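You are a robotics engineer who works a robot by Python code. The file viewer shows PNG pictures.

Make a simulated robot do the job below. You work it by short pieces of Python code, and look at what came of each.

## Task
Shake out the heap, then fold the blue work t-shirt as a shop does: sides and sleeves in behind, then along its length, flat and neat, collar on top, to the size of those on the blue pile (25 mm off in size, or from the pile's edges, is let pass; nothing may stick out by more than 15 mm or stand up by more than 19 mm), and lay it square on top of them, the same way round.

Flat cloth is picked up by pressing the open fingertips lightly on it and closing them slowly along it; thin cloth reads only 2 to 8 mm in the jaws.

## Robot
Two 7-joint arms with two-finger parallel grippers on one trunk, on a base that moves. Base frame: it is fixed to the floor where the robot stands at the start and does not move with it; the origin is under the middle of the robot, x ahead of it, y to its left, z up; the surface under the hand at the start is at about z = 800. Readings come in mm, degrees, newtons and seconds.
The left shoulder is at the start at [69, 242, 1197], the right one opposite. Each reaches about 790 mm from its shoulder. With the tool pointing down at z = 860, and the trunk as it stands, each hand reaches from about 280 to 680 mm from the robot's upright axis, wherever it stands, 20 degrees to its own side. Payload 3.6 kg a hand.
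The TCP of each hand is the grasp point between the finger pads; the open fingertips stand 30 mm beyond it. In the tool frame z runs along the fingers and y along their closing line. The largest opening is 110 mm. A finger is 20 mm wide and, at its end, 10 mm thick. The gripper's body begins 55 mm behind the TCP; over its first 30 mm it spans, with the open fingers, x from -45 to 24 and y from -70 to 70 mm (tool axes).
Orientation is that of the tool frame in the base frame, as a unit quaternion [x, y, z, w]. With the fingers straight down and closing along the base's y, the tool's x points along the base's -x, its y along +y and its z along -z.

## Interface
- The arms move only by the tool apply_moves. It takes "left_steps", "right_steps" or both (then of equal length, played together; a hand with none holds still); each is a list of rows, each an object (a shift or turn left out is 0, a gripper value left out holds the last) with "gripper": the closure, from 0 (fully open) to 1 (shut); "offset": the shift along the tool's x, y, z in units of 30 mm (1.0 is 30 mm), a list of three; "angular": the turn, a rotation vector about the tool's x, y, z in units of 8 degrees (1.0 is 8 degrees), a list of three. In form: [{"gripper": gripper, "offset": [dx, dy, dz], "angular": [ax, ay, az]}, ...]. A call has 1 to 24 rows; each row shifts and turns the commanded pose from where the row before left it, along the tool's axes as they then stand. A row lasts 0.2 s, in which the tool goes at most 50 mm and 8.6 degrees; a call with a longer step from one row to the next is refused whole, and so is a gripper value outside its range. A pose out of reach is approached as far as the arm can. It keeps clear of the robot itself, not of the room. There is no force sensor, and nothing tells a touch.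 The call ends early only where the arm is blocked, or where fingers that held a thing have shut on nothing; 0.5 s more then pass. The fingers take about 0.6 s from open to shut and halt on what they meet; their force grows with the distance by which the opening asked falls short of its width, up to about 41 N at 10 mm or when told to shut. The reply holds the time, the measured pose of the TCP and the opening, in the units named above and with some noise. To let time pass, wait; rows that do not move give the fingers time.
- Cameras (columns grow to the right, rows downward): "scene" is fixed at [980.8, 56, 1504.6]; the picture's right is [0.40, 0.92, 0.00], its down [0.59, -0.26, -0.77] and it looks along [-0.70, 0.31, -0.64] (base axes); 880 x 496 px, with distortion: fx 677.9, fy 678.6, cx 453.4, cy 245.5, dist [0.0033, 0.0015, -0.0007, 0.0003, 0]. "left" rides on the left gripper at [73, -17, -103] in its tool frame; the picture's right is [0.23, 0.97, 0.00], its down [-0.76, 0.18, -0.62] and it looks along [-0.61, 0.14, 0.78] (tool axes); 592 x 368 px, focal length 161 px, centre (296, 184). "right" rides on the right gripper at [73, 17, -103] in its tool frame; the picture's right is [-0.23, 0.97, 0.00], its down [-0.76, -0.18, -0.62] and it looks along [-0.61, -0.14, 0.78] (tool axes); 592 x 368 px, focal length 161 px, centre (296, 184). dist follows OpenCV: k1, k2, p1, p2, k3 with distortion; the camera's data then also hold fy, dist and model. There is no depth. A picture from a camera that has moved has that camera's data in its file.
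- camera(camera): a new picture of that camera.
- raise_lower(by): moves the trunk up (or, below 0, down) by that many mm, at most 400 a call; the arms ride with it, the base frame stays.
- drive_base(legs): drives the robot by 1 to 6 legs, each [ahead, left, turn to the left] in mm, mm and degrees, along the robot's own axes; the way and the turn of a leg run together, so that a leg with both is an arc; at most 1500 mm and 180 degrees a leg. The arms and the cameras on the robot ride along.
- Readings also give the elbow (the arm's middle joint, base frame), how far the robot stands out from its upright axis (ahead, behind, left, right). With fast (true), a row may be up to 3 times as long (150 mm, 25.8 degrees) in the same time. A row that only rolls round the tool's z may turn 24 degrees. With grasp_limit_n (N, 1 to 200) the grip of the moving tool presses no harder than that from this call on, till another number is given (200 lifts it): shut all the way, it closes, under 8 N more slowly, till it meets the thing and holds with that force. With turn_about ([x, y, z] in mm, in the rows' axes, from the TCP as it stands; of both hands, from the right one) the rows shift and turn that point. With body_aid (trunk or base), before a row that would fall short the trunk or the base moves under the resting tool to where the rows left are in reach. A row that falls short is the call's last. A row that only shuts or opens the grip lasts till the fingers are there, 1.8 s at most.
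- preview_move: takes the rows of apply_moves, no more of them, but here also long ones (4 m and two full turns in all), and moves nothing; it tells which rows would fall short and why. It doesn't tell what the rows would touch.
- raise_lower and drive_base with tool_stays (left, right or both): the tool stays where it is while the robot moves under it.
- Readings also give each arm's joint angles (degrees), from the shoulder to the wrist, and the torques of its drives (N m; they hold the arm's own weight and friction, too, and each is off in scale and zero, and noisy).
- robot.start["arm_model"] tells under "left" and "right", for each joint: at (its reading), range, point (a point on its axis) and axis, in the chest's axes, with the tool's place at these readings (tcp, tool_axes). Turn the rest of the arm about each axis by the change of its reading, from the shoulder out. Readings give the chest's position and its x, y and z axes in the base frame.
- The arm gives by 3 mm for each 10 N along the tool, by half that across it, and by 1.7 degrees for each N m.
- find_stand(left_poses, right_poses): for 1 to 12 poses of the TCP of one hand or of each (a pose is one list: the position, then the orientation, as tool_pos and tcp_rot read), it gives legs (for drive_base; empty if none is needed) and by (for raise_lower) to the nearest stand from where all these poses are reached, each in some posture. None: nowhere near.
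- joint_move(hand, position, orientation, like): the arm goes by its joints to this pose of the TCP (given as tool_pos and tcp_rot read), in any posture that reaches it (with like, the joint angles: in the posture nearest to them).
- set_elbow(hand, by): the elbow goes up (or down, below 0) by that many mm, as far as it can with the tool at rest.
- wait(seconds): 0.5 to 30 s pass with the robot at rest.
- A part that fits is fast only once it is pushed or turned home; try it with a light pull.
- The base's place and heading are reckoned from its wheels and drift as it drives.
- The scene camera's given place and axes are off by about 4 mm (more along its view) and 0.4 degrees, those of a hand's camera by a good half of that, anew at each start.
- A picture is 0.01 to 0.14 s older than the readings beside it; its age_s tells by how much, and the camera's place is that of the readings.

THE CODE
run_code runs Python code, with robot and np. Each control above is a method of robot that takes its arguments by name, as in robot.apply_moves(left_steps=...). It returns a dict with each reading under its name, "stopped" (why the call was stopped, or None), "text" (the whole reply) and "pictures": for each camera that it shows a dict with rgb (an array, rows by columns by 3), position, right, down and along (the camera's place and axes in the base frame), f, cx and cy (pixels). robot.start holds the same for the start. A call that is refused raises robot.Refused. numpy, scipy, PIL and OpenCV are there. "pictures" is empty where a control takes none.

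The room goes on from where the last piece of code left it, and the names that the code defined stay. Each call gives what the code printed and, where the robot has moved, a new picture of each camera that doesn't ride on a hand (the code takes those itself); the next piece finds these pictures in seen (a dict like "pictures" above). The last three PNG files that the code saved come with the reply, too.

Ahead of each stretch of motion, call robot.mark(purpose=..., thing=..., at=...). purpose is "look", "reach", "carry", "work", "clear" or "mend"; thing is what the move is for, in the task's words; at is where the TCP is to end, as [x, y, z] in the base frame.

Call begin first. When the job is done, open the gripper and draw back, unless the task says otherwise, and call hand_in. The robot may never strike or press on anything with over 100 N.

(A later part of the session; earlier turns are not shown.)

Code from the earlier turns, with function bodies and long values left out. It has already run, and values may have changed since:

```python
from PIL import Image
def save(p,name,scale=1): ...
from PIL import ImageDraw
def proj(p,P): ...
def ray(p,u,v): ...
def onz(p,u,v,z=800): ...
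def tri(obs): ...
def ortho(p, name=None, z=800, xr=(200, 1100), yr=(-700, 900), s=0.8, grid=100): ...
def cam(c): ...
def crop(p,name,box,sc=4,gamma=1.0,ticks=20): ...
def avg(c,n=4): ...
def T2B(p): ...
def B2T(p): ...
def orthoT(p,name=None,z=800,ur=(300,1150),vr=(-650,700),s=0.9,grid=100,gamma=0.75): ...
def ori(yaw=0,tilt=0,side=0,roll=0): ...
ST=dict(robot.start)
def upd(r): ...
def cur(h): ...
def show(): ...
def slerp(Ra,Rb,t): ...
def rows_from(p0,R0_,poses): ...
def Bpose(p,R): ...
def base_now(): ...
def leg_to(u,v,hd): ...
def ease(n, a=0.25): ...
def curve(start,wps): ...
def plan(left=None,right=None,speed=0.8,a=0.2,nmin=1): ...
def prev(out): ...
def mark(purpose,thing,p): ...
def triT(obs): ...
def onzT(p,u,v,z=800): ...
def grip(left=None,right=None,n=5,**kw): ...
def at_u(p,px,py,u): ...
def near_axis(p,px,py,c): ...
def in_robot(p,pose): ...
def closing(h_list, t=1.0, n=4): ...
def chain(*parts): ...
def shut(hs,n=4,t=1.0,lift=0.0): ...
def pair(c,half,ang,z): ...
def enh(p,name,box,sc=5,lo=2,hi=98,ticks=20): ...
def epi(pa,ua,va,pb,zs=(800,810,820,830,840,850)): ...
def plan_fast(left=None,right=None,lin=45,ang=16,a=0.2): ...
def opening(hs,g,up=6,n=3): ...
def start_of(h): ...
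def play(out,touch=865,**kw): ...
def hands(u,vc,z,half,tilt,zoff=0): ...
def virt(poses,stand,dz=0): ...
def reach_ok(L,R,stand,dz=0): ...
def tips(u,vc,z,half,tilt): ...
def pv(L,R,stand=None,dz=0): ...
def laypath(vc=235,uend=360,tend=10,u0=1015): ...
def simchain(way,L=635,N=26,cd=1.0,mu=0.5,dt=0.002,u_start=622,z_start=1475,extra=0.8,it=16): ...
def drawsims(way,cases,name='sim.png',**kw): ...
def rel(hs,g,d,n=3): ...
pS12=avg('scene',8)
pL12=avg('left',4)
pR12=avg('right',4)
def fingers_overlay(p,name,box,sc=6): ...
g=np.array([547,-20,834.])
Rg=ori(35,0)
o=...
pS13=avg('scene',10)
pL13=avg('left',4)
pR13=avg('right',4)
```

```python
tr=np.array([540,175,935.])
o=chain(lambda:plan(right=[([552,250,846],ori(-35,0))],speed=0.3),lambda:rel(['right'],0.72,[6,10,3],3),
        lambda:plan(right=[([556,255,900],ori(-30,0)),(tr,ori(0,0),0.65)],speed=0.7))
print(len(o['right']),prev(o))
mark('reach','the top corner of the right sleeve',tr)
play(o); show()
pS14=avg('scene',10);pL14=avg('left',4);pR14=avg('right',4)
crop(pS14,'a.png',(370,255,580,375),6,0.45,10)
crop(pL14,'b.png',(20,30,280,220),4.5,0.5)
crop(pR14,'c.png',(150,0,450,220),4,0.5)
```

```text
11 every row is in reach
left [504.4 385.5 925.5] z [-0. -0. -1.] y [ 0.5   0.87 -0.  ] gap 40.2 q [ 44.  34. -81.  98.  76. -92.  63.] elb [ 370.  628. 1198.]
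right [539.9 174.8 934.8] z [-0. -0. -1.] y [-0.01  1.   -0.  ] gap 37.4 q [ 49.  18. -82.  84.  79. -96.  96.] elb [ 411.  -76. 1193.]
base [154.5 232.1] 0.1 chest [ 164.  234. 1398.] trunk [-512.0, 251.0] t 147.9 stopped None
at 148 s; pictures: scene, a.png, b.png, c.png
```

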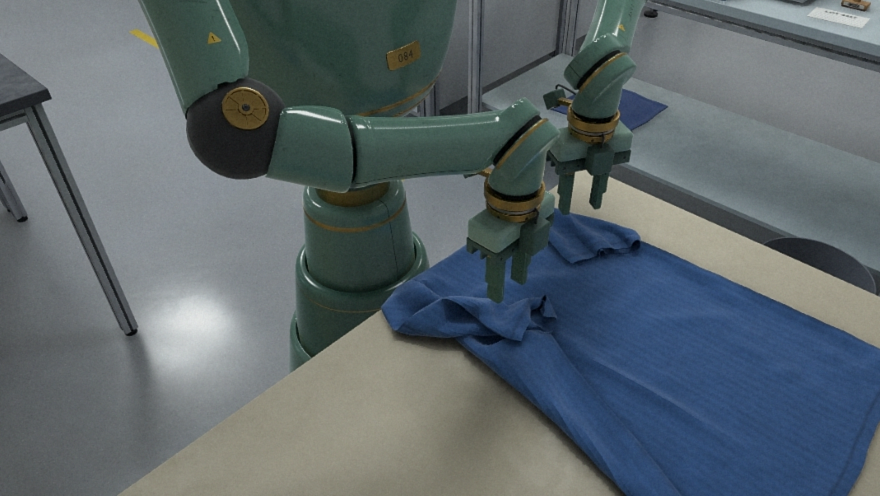

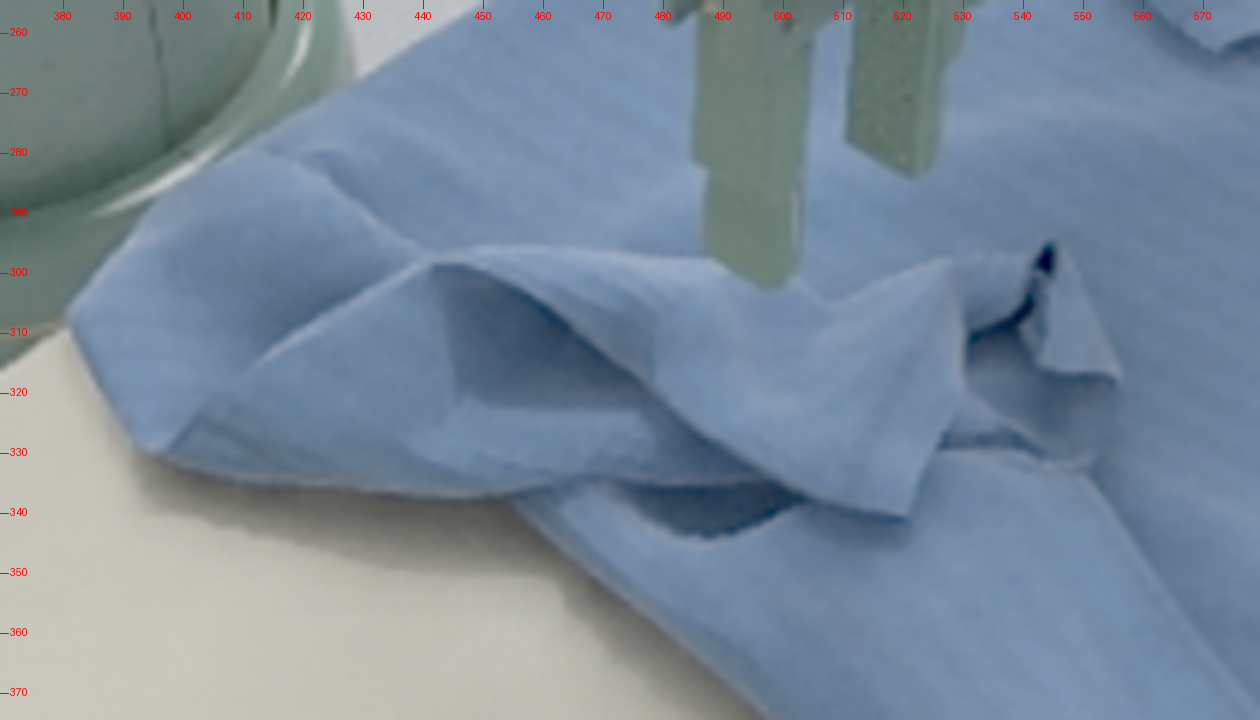

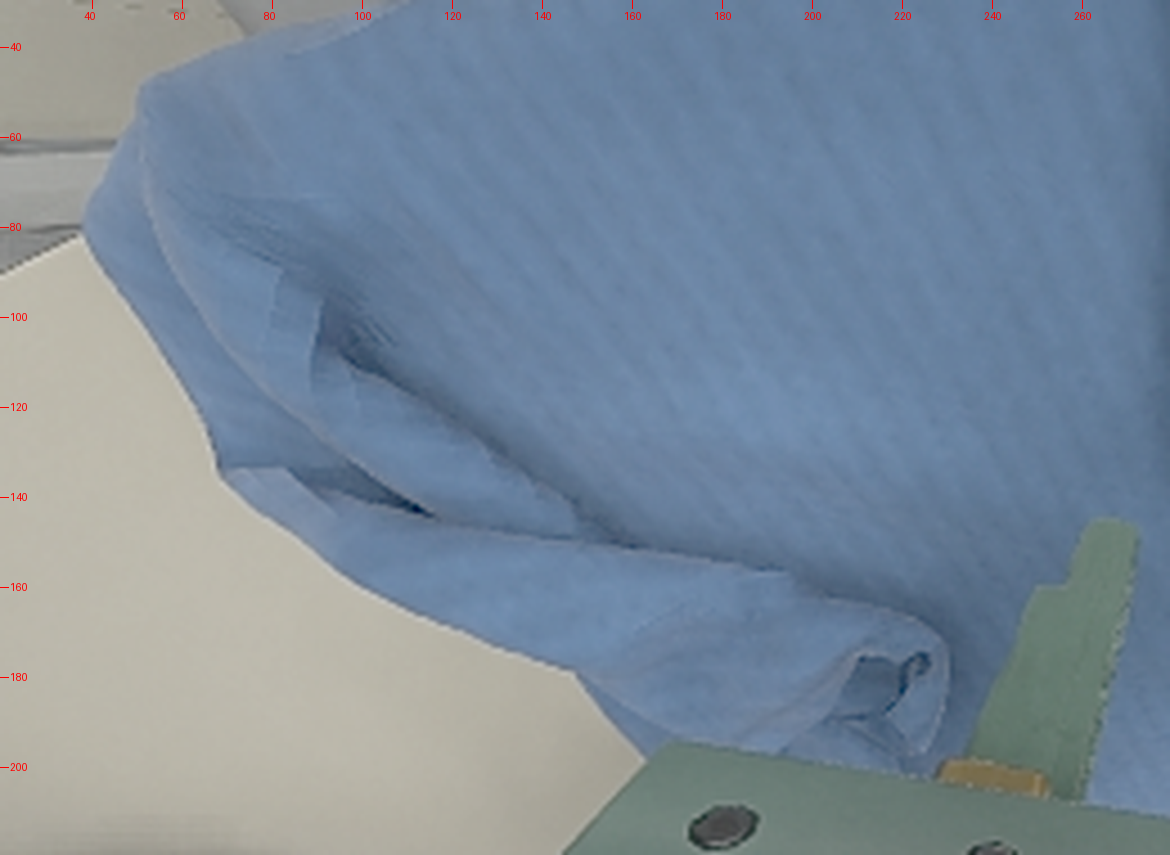

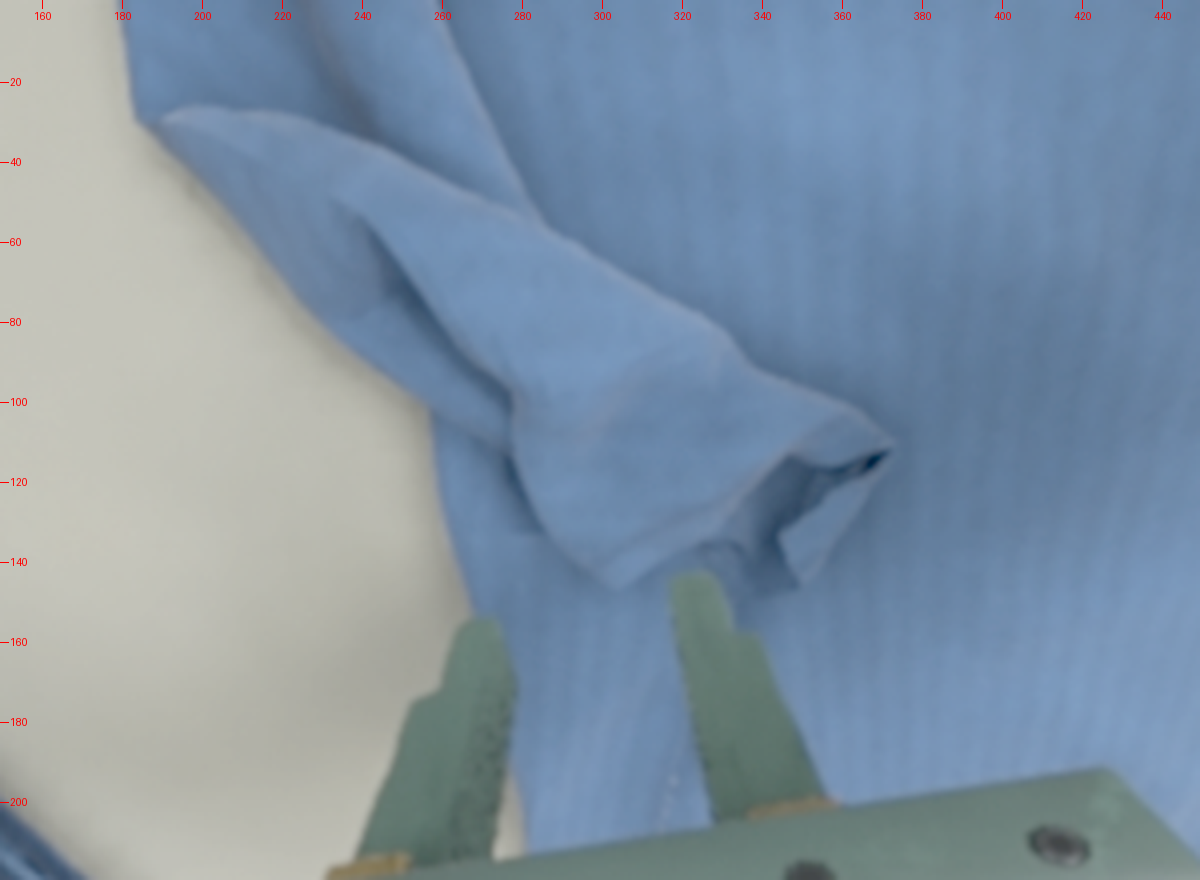

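```python
print('corner',triT([(pS14,521,340.5),(pR14,304,146)]))
print('cuff2',triT([(pS14,528,299),(pR14,347,113),(pL14,211,174)]))
print('cuff3',triT([(pS14,544,296),(pR14,372,111),(pL14,227,174)]))
print('cuff4',triT([(pS14,556,317),(pR14,350,145),(pL14,225,196)]))
print('outer',triT([(pS14,394,330),(pR14,184,29),(pL14,68,134)]))
print('apex',triT([(pS14,442,298),(pR14,234,49)]))
print('cross',triT([(pS14,497,334),(pR14,277,113)]))
print('near corner',triT([(pS14,381,307),(pL14,38,80)]),triT([(pS14,413,279),(pL14,51,49)]))
print('seam',triT([(pS14,424,283),(pL14,72,78)]))
print([onzT(pR14,x,y,835) for x,y in [(304,146),(285,130),(278,100),(260,80),(328,135)]])
orthoT(pS14,'a.png',z=815,ur=(330,640),vr=(50,350),s=3.5,grid=20,gamma=0.5)
```

```text
corner (array([569.6, 178.5, 821.2]), array([0.4, 0.4]))
cuff2 (array([532.1, 240.4, 827.7]), array([1.2, 3.4, 2.9]))
cuff3 (array([539.5, 266.6, 825.2]), array([2.7, 3.6, 3.4]))
cuff4 (array([578.2, 240.1, 827.7]), array([2.6, 2.3, 4.1]))
outer (array([421.6,  81.5, 811.1]), array([1.5, 1.5, 1.8]))
apex (array([454. , 140. , 852.6]), array([3.9, 3.9]))
cross (array([527.5, 160.4, 816.6]), array([11.3, 11.3]))
near corner (array([365.8, 105.3, 800.6]), array([2.4, 2.4])) (array([360.4, 171.5, 812.6]), array([7.3, 7.3]))
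seam (array([384.9, 171.2, 819.1]), array([6.4, 6.4]))
[array([563.4, 179.6, 835. ]), array([536.6, 160.2, 835. ]), array([501.4, 161.5, 835. ]), array([478.7, 148.3, 835. ]), array([555.2, 213. , 835. ])]
at 148 s; pictures: a.png
```

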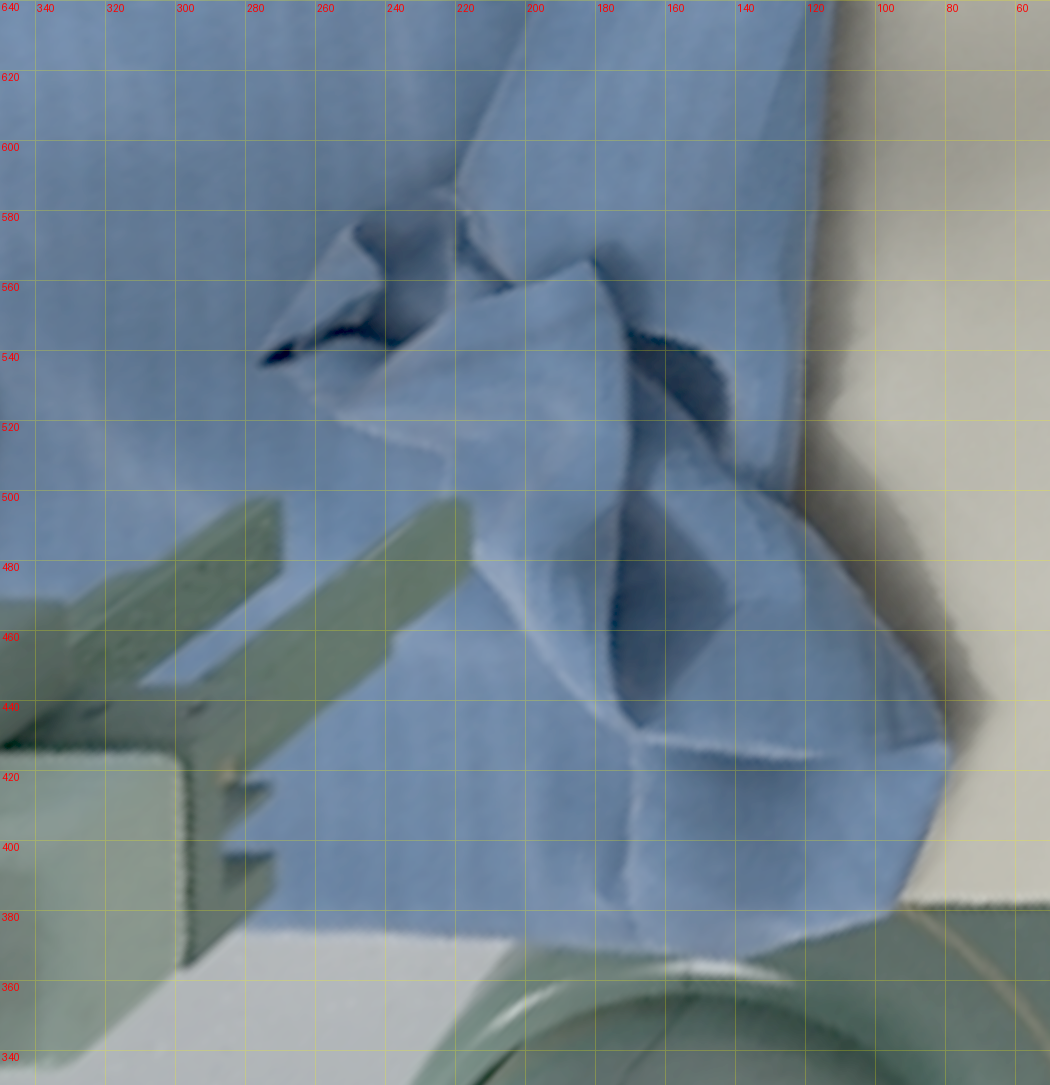

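```python
gr=np.array([552,179,846.]);gl=np.array([498,384,839.])
o=chain(lambda:plan(right=[(gr+[0,0,30],ori(27,0),0.66),(gr,ori(27,0),0.66)],left=[(gl+[0,0,30],ori(-25,0),0.63),(gl,ori(-25,0),0.63)],speed=0.5),lambda:shut(['left','right'],n=1))
print(len(o['right']),prev(o))
mark('reach','the sleeve ends of the t-shirt',gr)
play(o); print(ST['left_finger_gap'],ST['right_finger_gap'])
o=plan(right=[([535,160,910],ori(33,0))],left=[([490,410,895],ori(-20,0))],speed=0.5)
mark('work','lift the sleeves of the t-shirt',[535,160,910])
play(o); show()
pS15=avg('scene',4)
crop(pS15,'a.png',(370,150,680,390),4,0.45,20)
```

```text
9 every row is in reach
2.1 3.1
left [490.3 409.9 894.5] z [ 0. -0. -1.] y [ 0.34  0.94 -0.  ] gap 2.1 q [ 38.  37. -80.  97.  70. -87.  68.] elb [ 346.  640. 1187.]
right [535.3 160.3 909.6] z [-0. -0. -1.] y [-0.54  0.84  0.  ] gap 3.1 q [ 48.  19. -86.  82.  77. -90.  61.] elb [ 408.  -83. 1191.]
base [154.5 232.1] 0.1 chest [ 164.  234. 1397.] trunk [-512.0, 251.0] t 152.9 stopped None
at 153 s; pictures: scene, a.png
```

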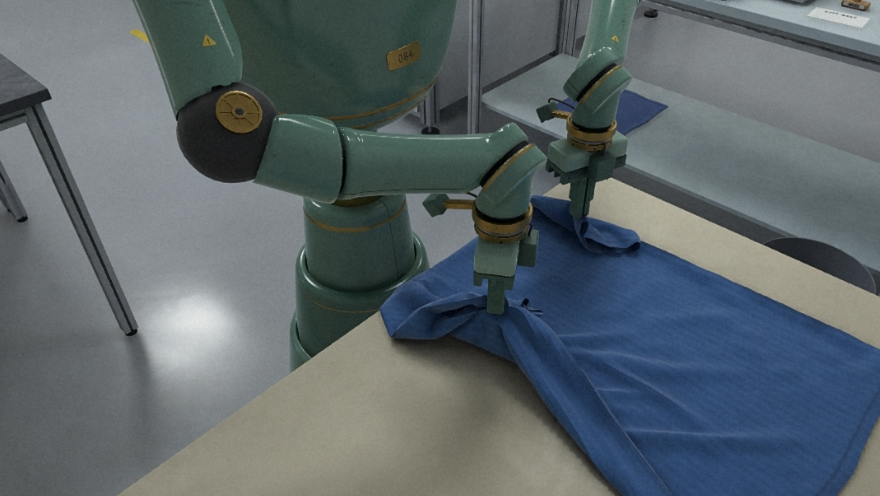

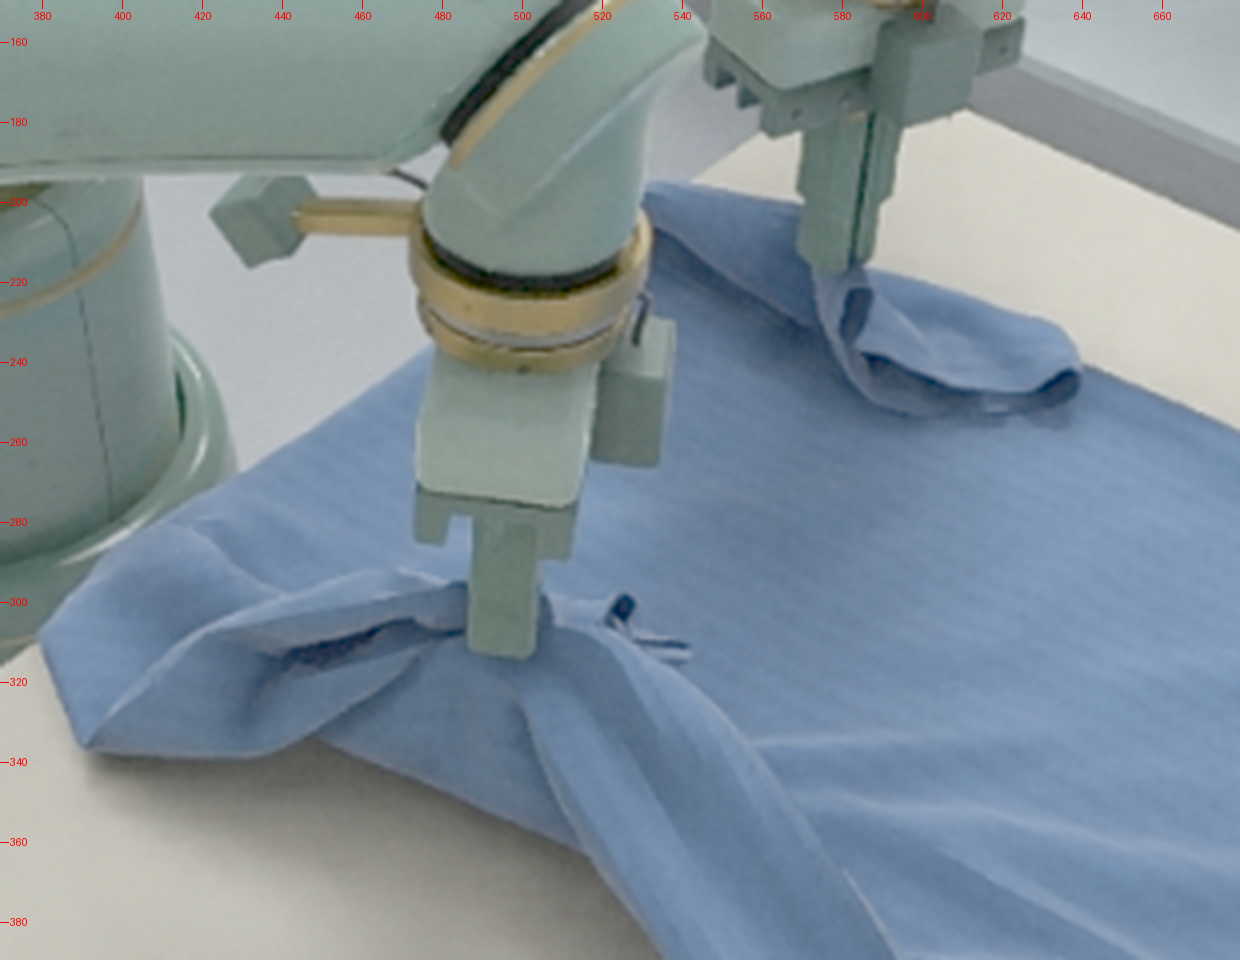

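```python
tr=np.array([520,170,930.])
o=chain(lambda:plan(right=[([548,172,872],ori(29,0)),([554,179,848],ori(27,0))],speed=0.4),lambda:rel(['right'],0.62,[0,0,4],3),
        lambda:plan(right=[([548,178,900],ori(25,0)),(tr,ori(15,0),0.65)],speed=0.7))
print(len(o['right']),prev(o))
mark('mend','the right sleeve, caught together with the side flap',tr)
play(o); show()
pS15=avg('scene',10);pR15=avg('right',4);pL15=avg('left',3)
crop(pS15,'a.png',(370,255,580,375),6,0.45,10)
crop(pR15,'b.png',(150,0,450,220),4,0.5)
orthoT(pS15,'c.png',z=808,ur=(280,1000),vr=(-100,580),s=1.5,grid=50,gamma=0.55)
```

```text
11 every row is in reach
left [490.4 410.  894.3] z [ 0. -0. -1.] y [ 0.34  0.94 -0.  ] gap 2.1 q [ 38.  37. -80.  97.  70. -87.  68.] elb [ 347.  640. 1188.]
right [519.8 169.6 930.4] z [ 0.    0.01 -1.  ] y [-0.26  0.97  0.01] gap 39.2 q [ 48.  20. -85.  89.  77. -95.  84.] elb [ 405.  -88. 1192.]
base [154.5 232.1] 0.1 chest [ 164.  234. 1399.] trunk [-512.0, 251.0] t 155.5 stopped None
at 155 s; pictures: scene, a.png, b.png, c.png
```

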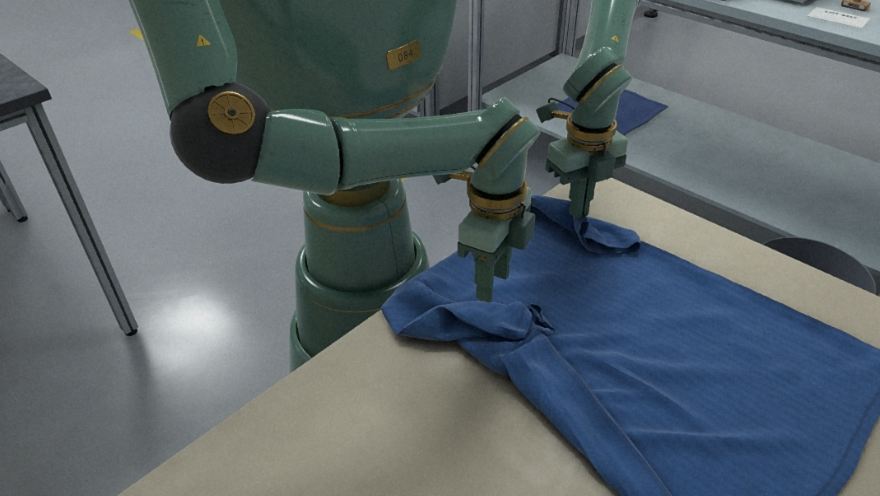

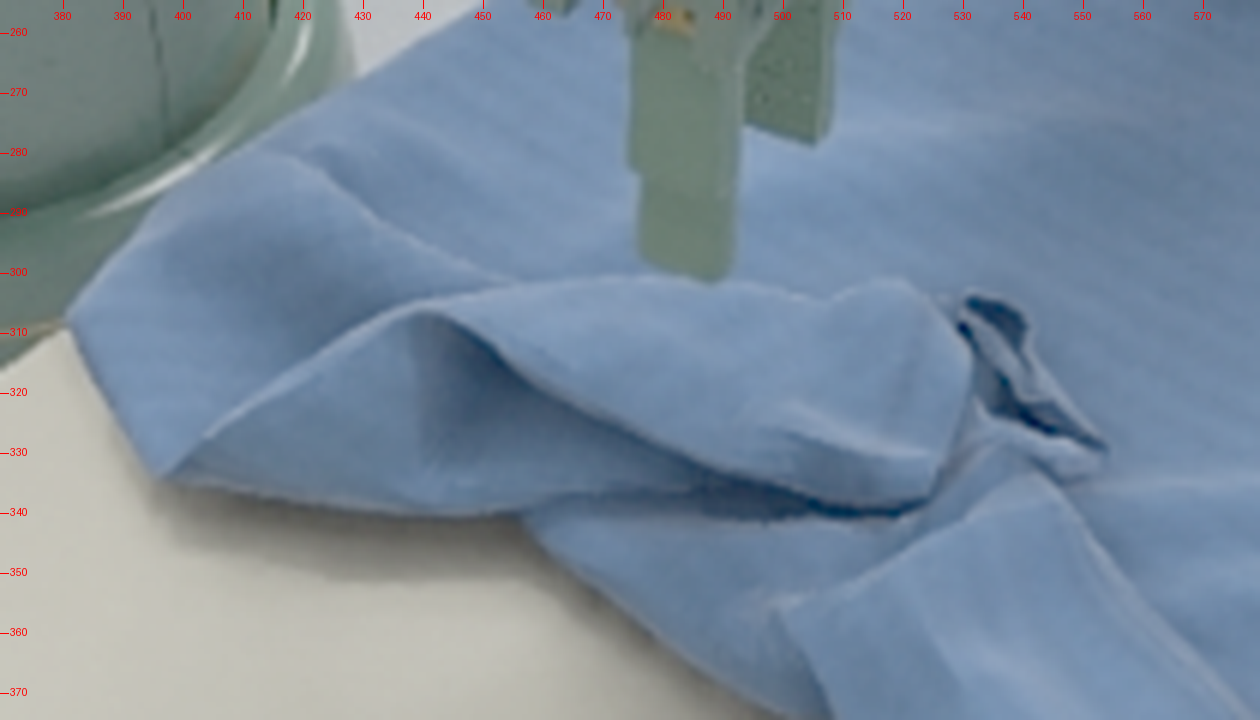

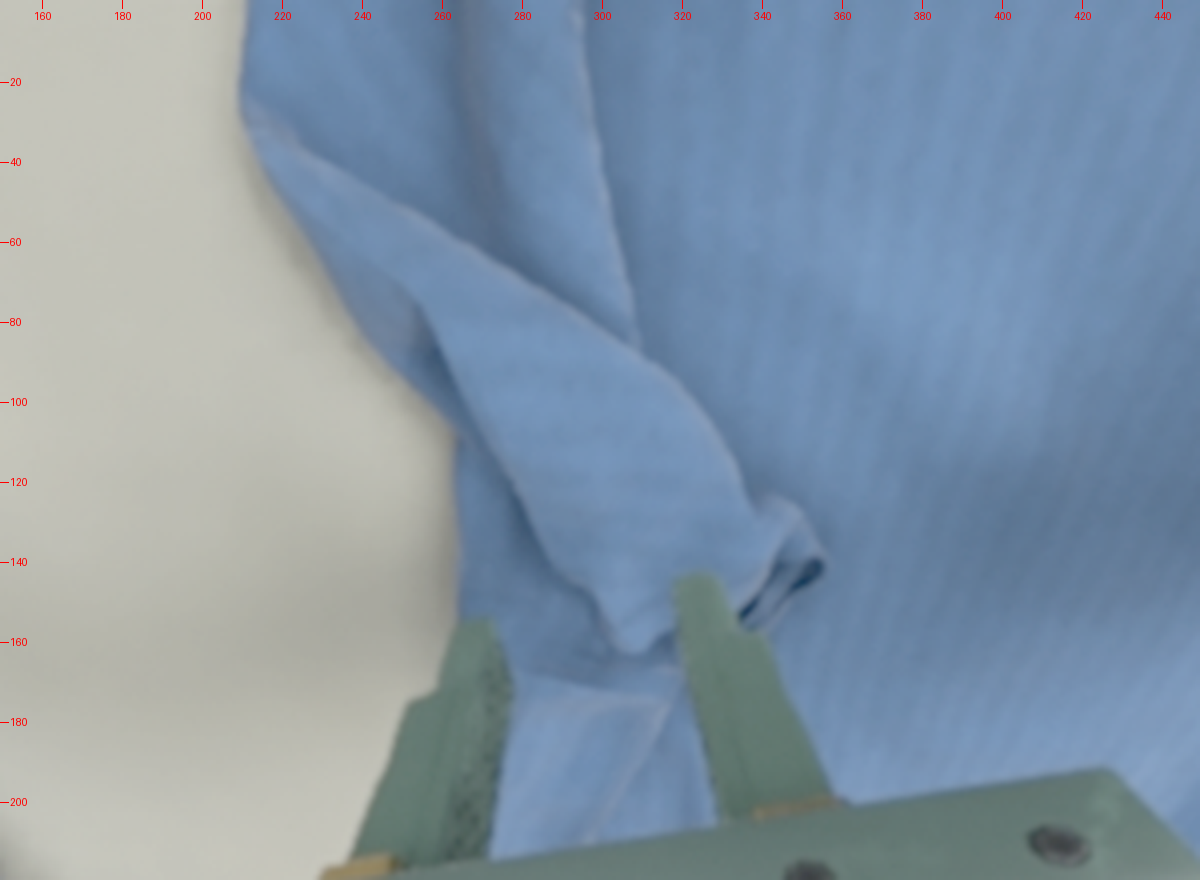

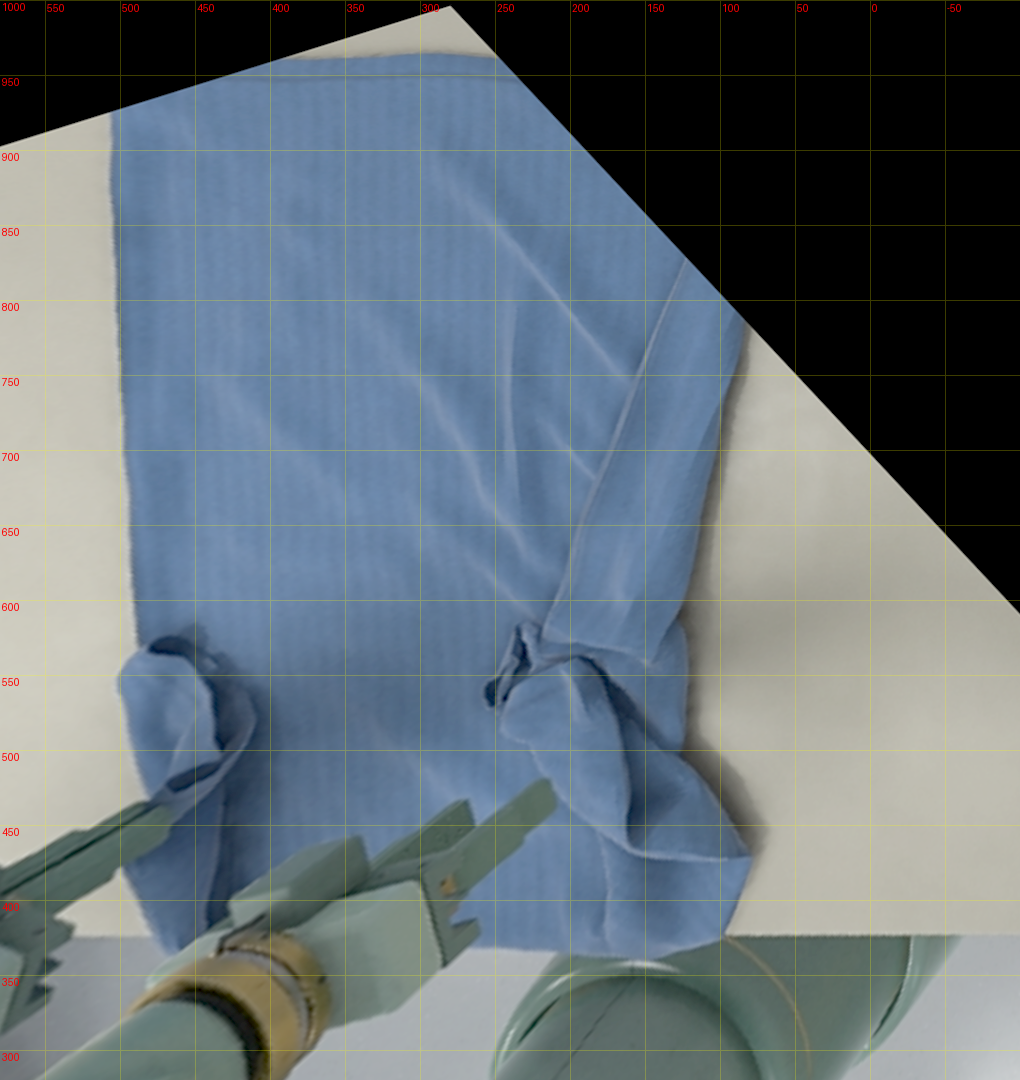

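```python
def curve_tri(pa,pts,pb,poly):
    """points on an edge in camera a, the same edge as a polyline in camera b"""
    poly=np.array(poly,float); D=np.vstack([np.linspace(poly[i],poly[i+1],30) for i in range(len(poly)-1)])
    out=[]
    for (x,y) in pts:
        zs=np.arange(795,900,0.5); P=np.array([onz(pa,x,y,z) for z in zs]); uv=proj(pb,P)
        d=np.linalg.norm(uv[:,None]-D[None],axis=2).min(1); k=d.argmin(); out.append((B2T(P[k]).round(0).tolist(),round(float(d[k]),1)))
    return out
print('corner',triT([(pS15,524,336),(pR15,308,162)]))
print('top edge',curve_tri(pS15,[(442,307),(455,315),(470,324),(485,331),(497,335),(510,337)],pR15,[(254,74),(262,90),(270,108),(280,125),(289,142),(297,149),(304,161)]))
print('left ridge',curve_tri(pS15,[(455,302),(475,300),(495,302),(507,304),(519,301)],pR15,[(270,65),(300,82),(320,96),(332,113),(338,128)]))
print('lower edge',curve_tri(pS15,[(410,335),(430,339),(450,340)],pR15,[(211,30),(228,60),(243,85),(262,105)]))
print('flap ridge',triT([(pS15,542,333),(pR15,317,176)]),triT([(pS15,499,355),(pR15,279,172)]))
```

```text
corner (array([569.3, 187.2, 824. ]), array([1.9, 1.9]))
top edge [([468.0, 131.0, 850.0], 0.2), ([486.0, 137.0, 842.0], 0.3), ([506.0, 145.0, 833.0], 0.2), ([526.0, 154.0, 827.0], 0.2), ([541.0, 162.0, 824.0], 0.1), ([554.0, 173.0, 820.0], 0.2)]
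left ridge [([463.0, 162.0, 834.0], 0.3), ([477.0, 188.0, 828.0], 0.3), ([497.0, 210.0, 822.0], 0.1), ([511.0, 220.0, 820.0], 0.2), ([523.0, 231.0, 826.0], 6.5)]
lower edge [([446.0, 90.0, 810.0], 0.3), ([471.0, 103.0, 810.0], 0.5), ([492.0, 121.0, 810.0], 0.1)]
flap ridge (array([588.1, 201.5, 833. ]), array([2.3, 2.3])) (array([575.3, 138.3, 835.3]), array([9.6, 9.6]))
at 155 s; pictures: none, as the robot has not moved
```

```python
gr=np.array([500.5,152,857.])
o=chain(lambda:plan(right=[(gr+[0,0,30],ori(22,0),0.65),(gr,ori(22,0),0.65)],speed=0.5),lambda:shut(['right'],n=1))
mark('reach','the top edge of the right sleeve',gr)
play(o); print(ST['left_finger_gap'],ST['right_finger_gap'])
o=plan(right=[([480,135,915],ori(25,0)),([450,108,985],ori(35,0))],left=[([465,475,950],ori(-15,0))],speed=0.5)
print(prev(o))
if ST['right_finger_gap']>1:
    mark('work','fold the right sleeve in behind',[450,108,985])
    play(o); show()
pS16=avg('scene',4)
crop(pS16,'a.png',(340,130,680,400),3.6,0.45,20)
p=avg('right',2); save(p,'right.png',2)
```

```text
2.1 2.4
every row is in reach
left [465.4 475.  950.1] z [ 0.  0. -1.] y [0.26 0.97 0.  ] gap 2.1 q [ 38.  52. -77. 113.  75. -90.  74.] elb [ 316.  706. 1233.]
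right [450.2 108.7 984.4] z [-0.   -0.01 -1.  ] y [-0.57  0.82 -0.01] gap 2.4 q [  50.   36.  -88.  116.   82. -103.   79.] elb [ 386. -168. 1219.]
base [154.5 232.1] 0.1 chest [ 164.  234. 1399.] trunk [-512.0, 251.0] t 159.0 stopped None
at 160 s; pictures: scene, a.png, right.png
```

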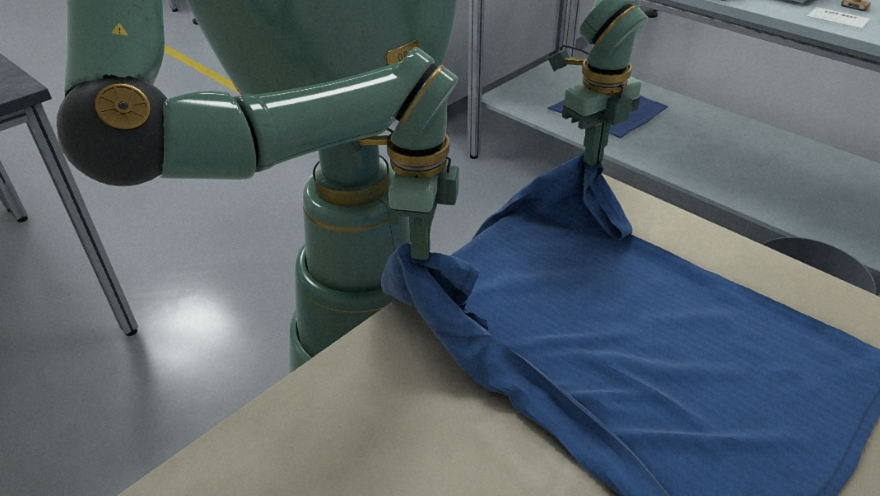

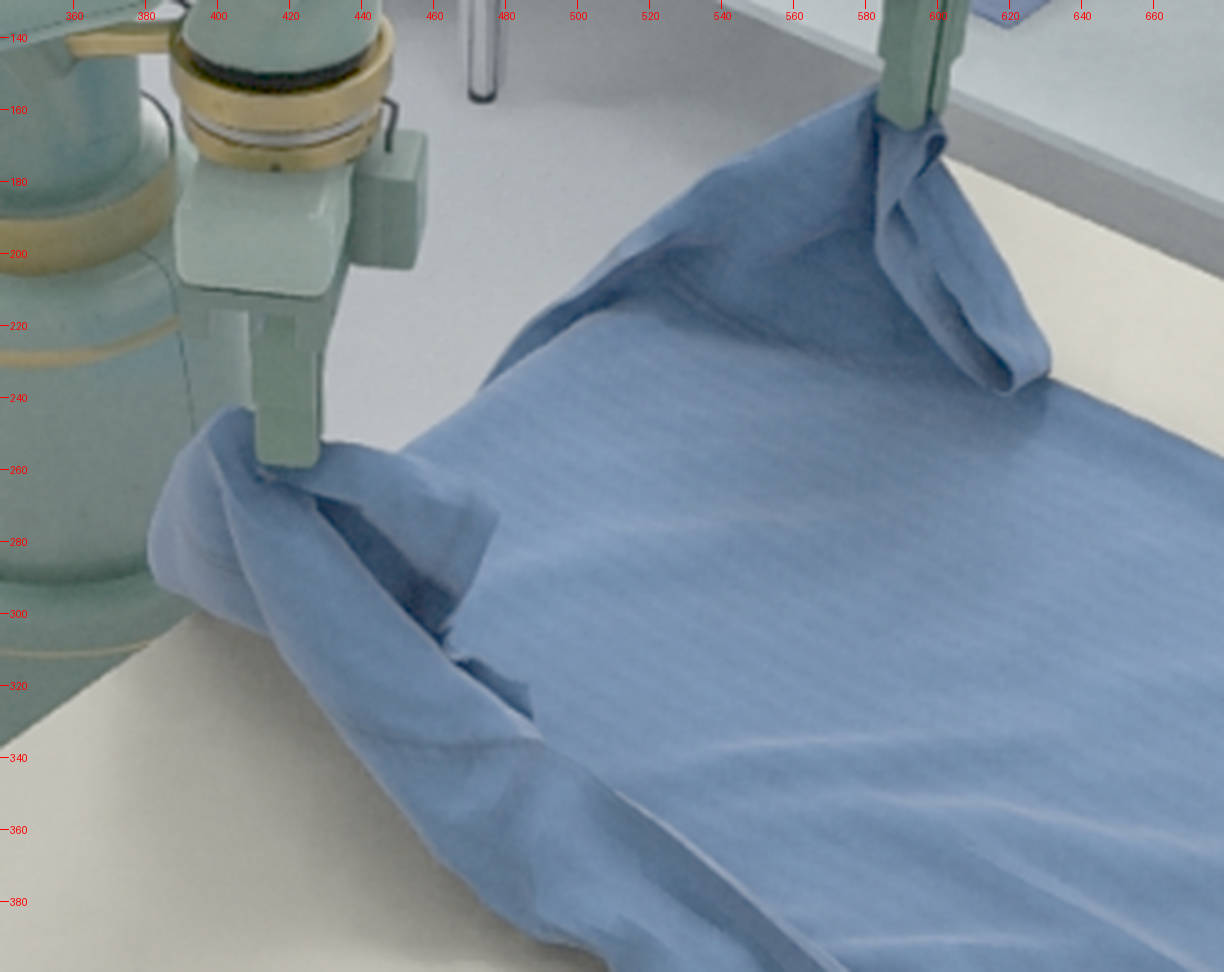

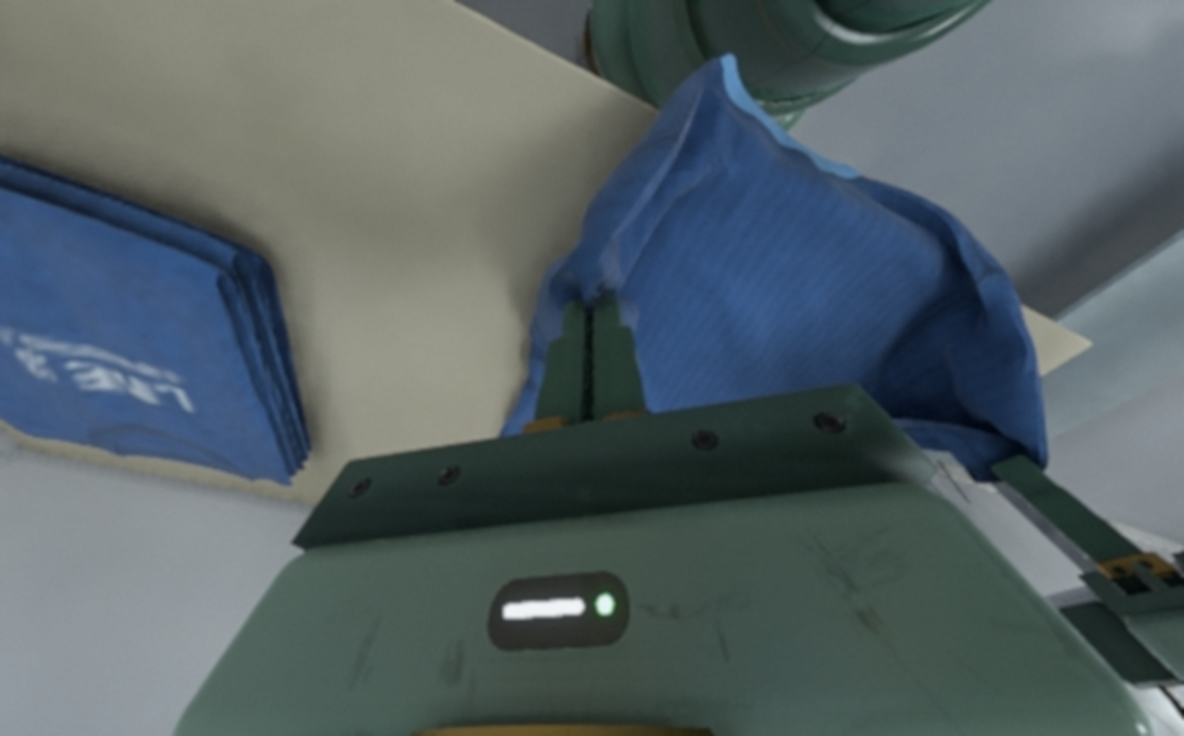

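```python
o=plan(right=[([445,175,978],ori(50,0)),([440,228,940],ori(62,0)),([438,250,900],ori(65,0)),([440,246,868],ori(60,0))],speed=0.4)
print(len(o['right']),prev(o))
mark('work','fold the right sleeve in behind',[440,246,868])
play(o); show()
pS16=avg('scene',6)
crop(pS16,'a.png',(370,180,640,400),4.5,0.45,20)
p=avg('right',2); save(p,'right.png',2)
orthoT(pS16,'c.png',z=808,ur=(280,1000),vr=(-100,580),s=1.5,grid=50,gamma=0.55)
```

```text
12 every row is in reach
left [465.1 474.7 949.6] z [ 0.  0. -1.] y [0.26 0.97 0.  ] gap 2.1 q [ 38.  52. -77. 113.  75. -90.  74.] elb [ 317.  705. 1232.]
right [439.4 246.4 869.1] z [-0.    0.01 -1.  ] y [-0.87  0.5   0.  ] gap 2.4 q [ 41.   8. -94.  81.  67. -89.  48.] elb [ 382.  -22. 1156.]
base [154.5 232.1] 0.1 chest [ 164.  234. 1399.] trunk [-512.0, 251.0] t 163.3 stopped None
at 163 s; pictures: scene, a.png, right.png, c.png
```

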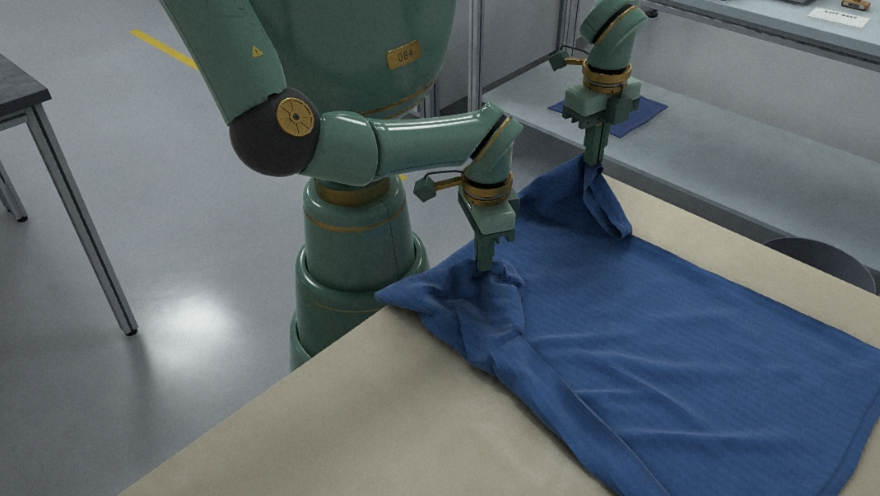

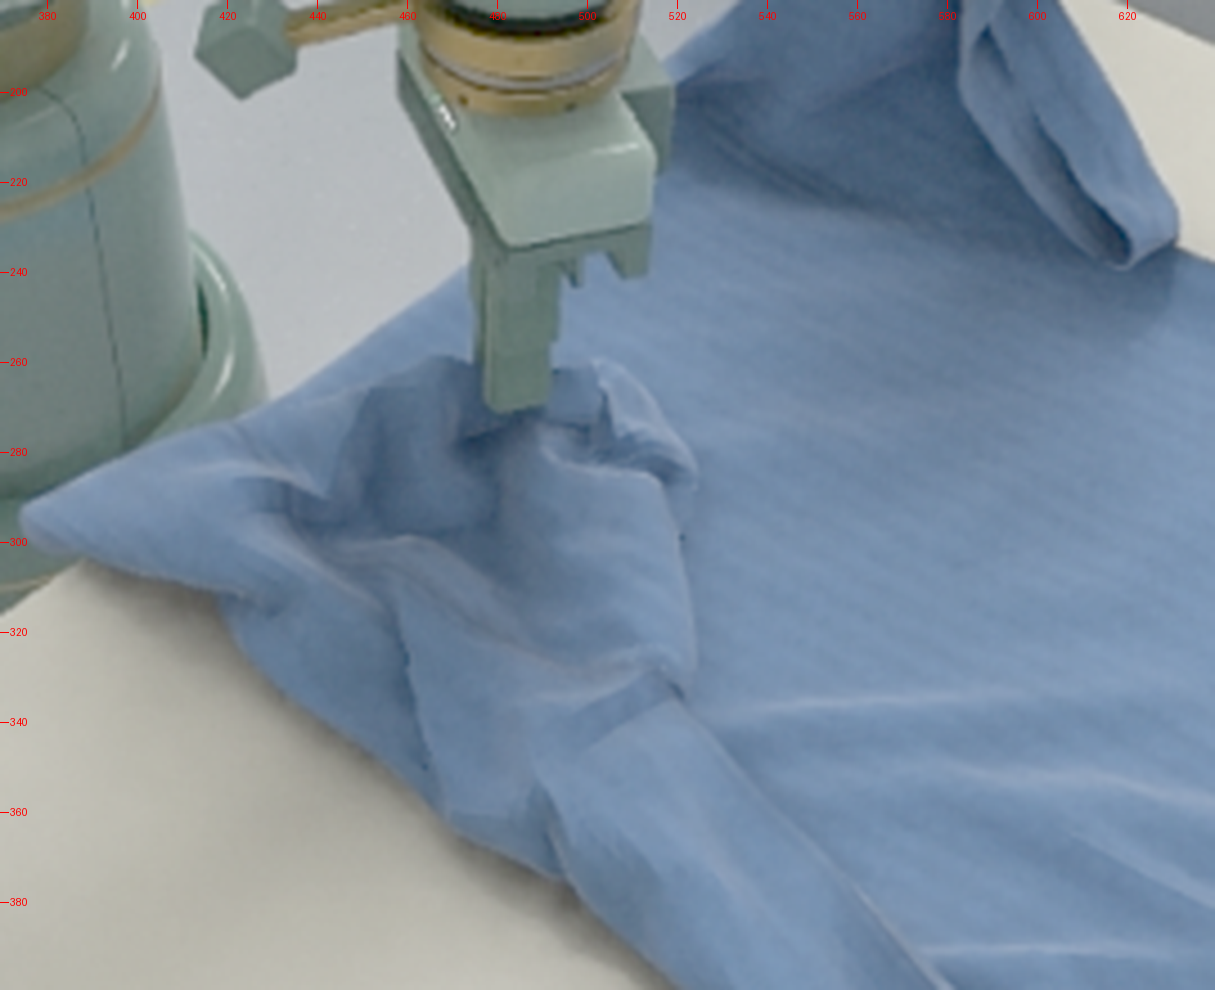

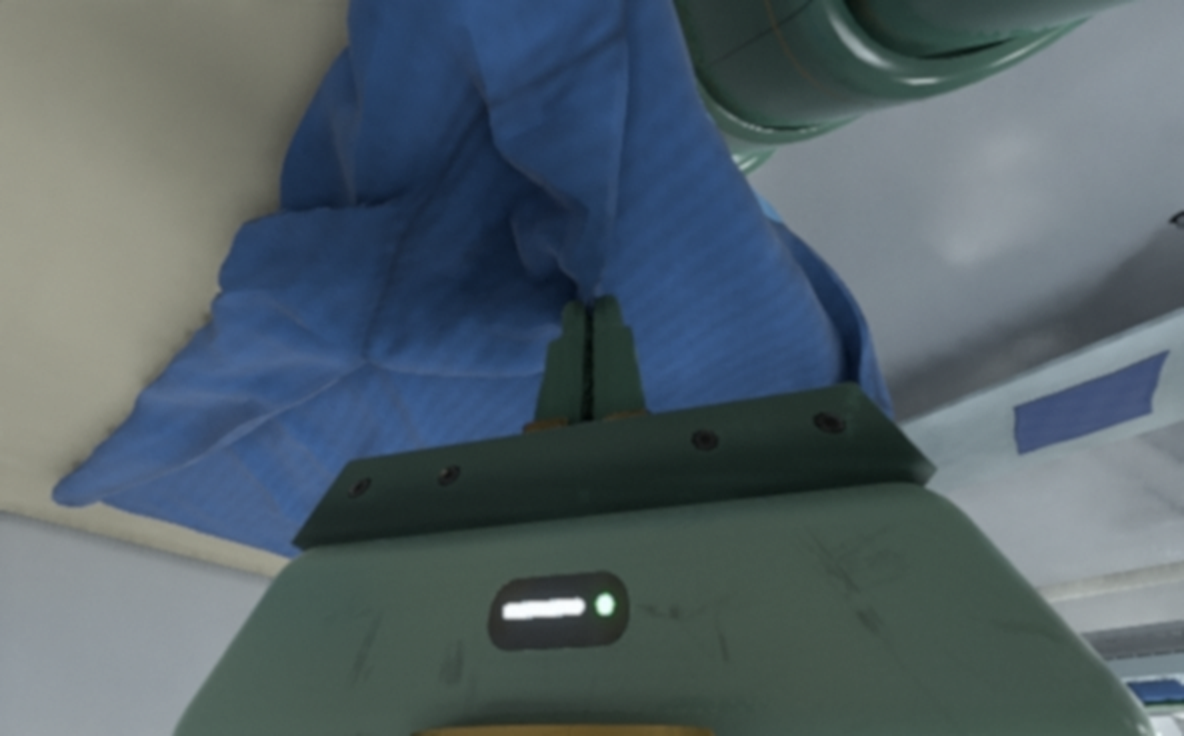

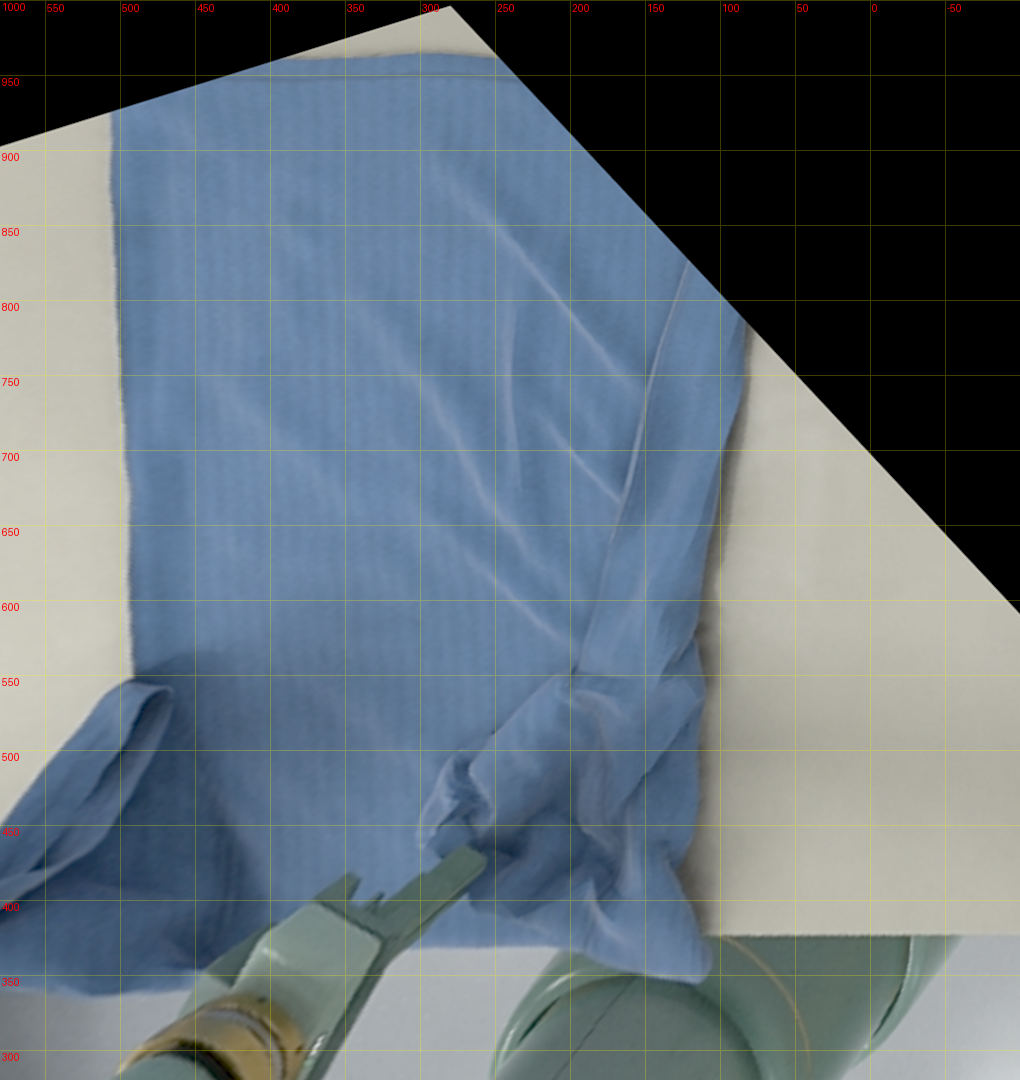

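```python
pL16=avg('left',4); save(pL16,'left.png',2); crop(pL16,'a.png',(0,40,240,220),5,0.5)
pS16=avg('scene',12); crop(pS16,'b.png',(450,240,550,340),10,0.4,10)
```

```text
at 163 s; pictures: left.png, a.png, b.png
```

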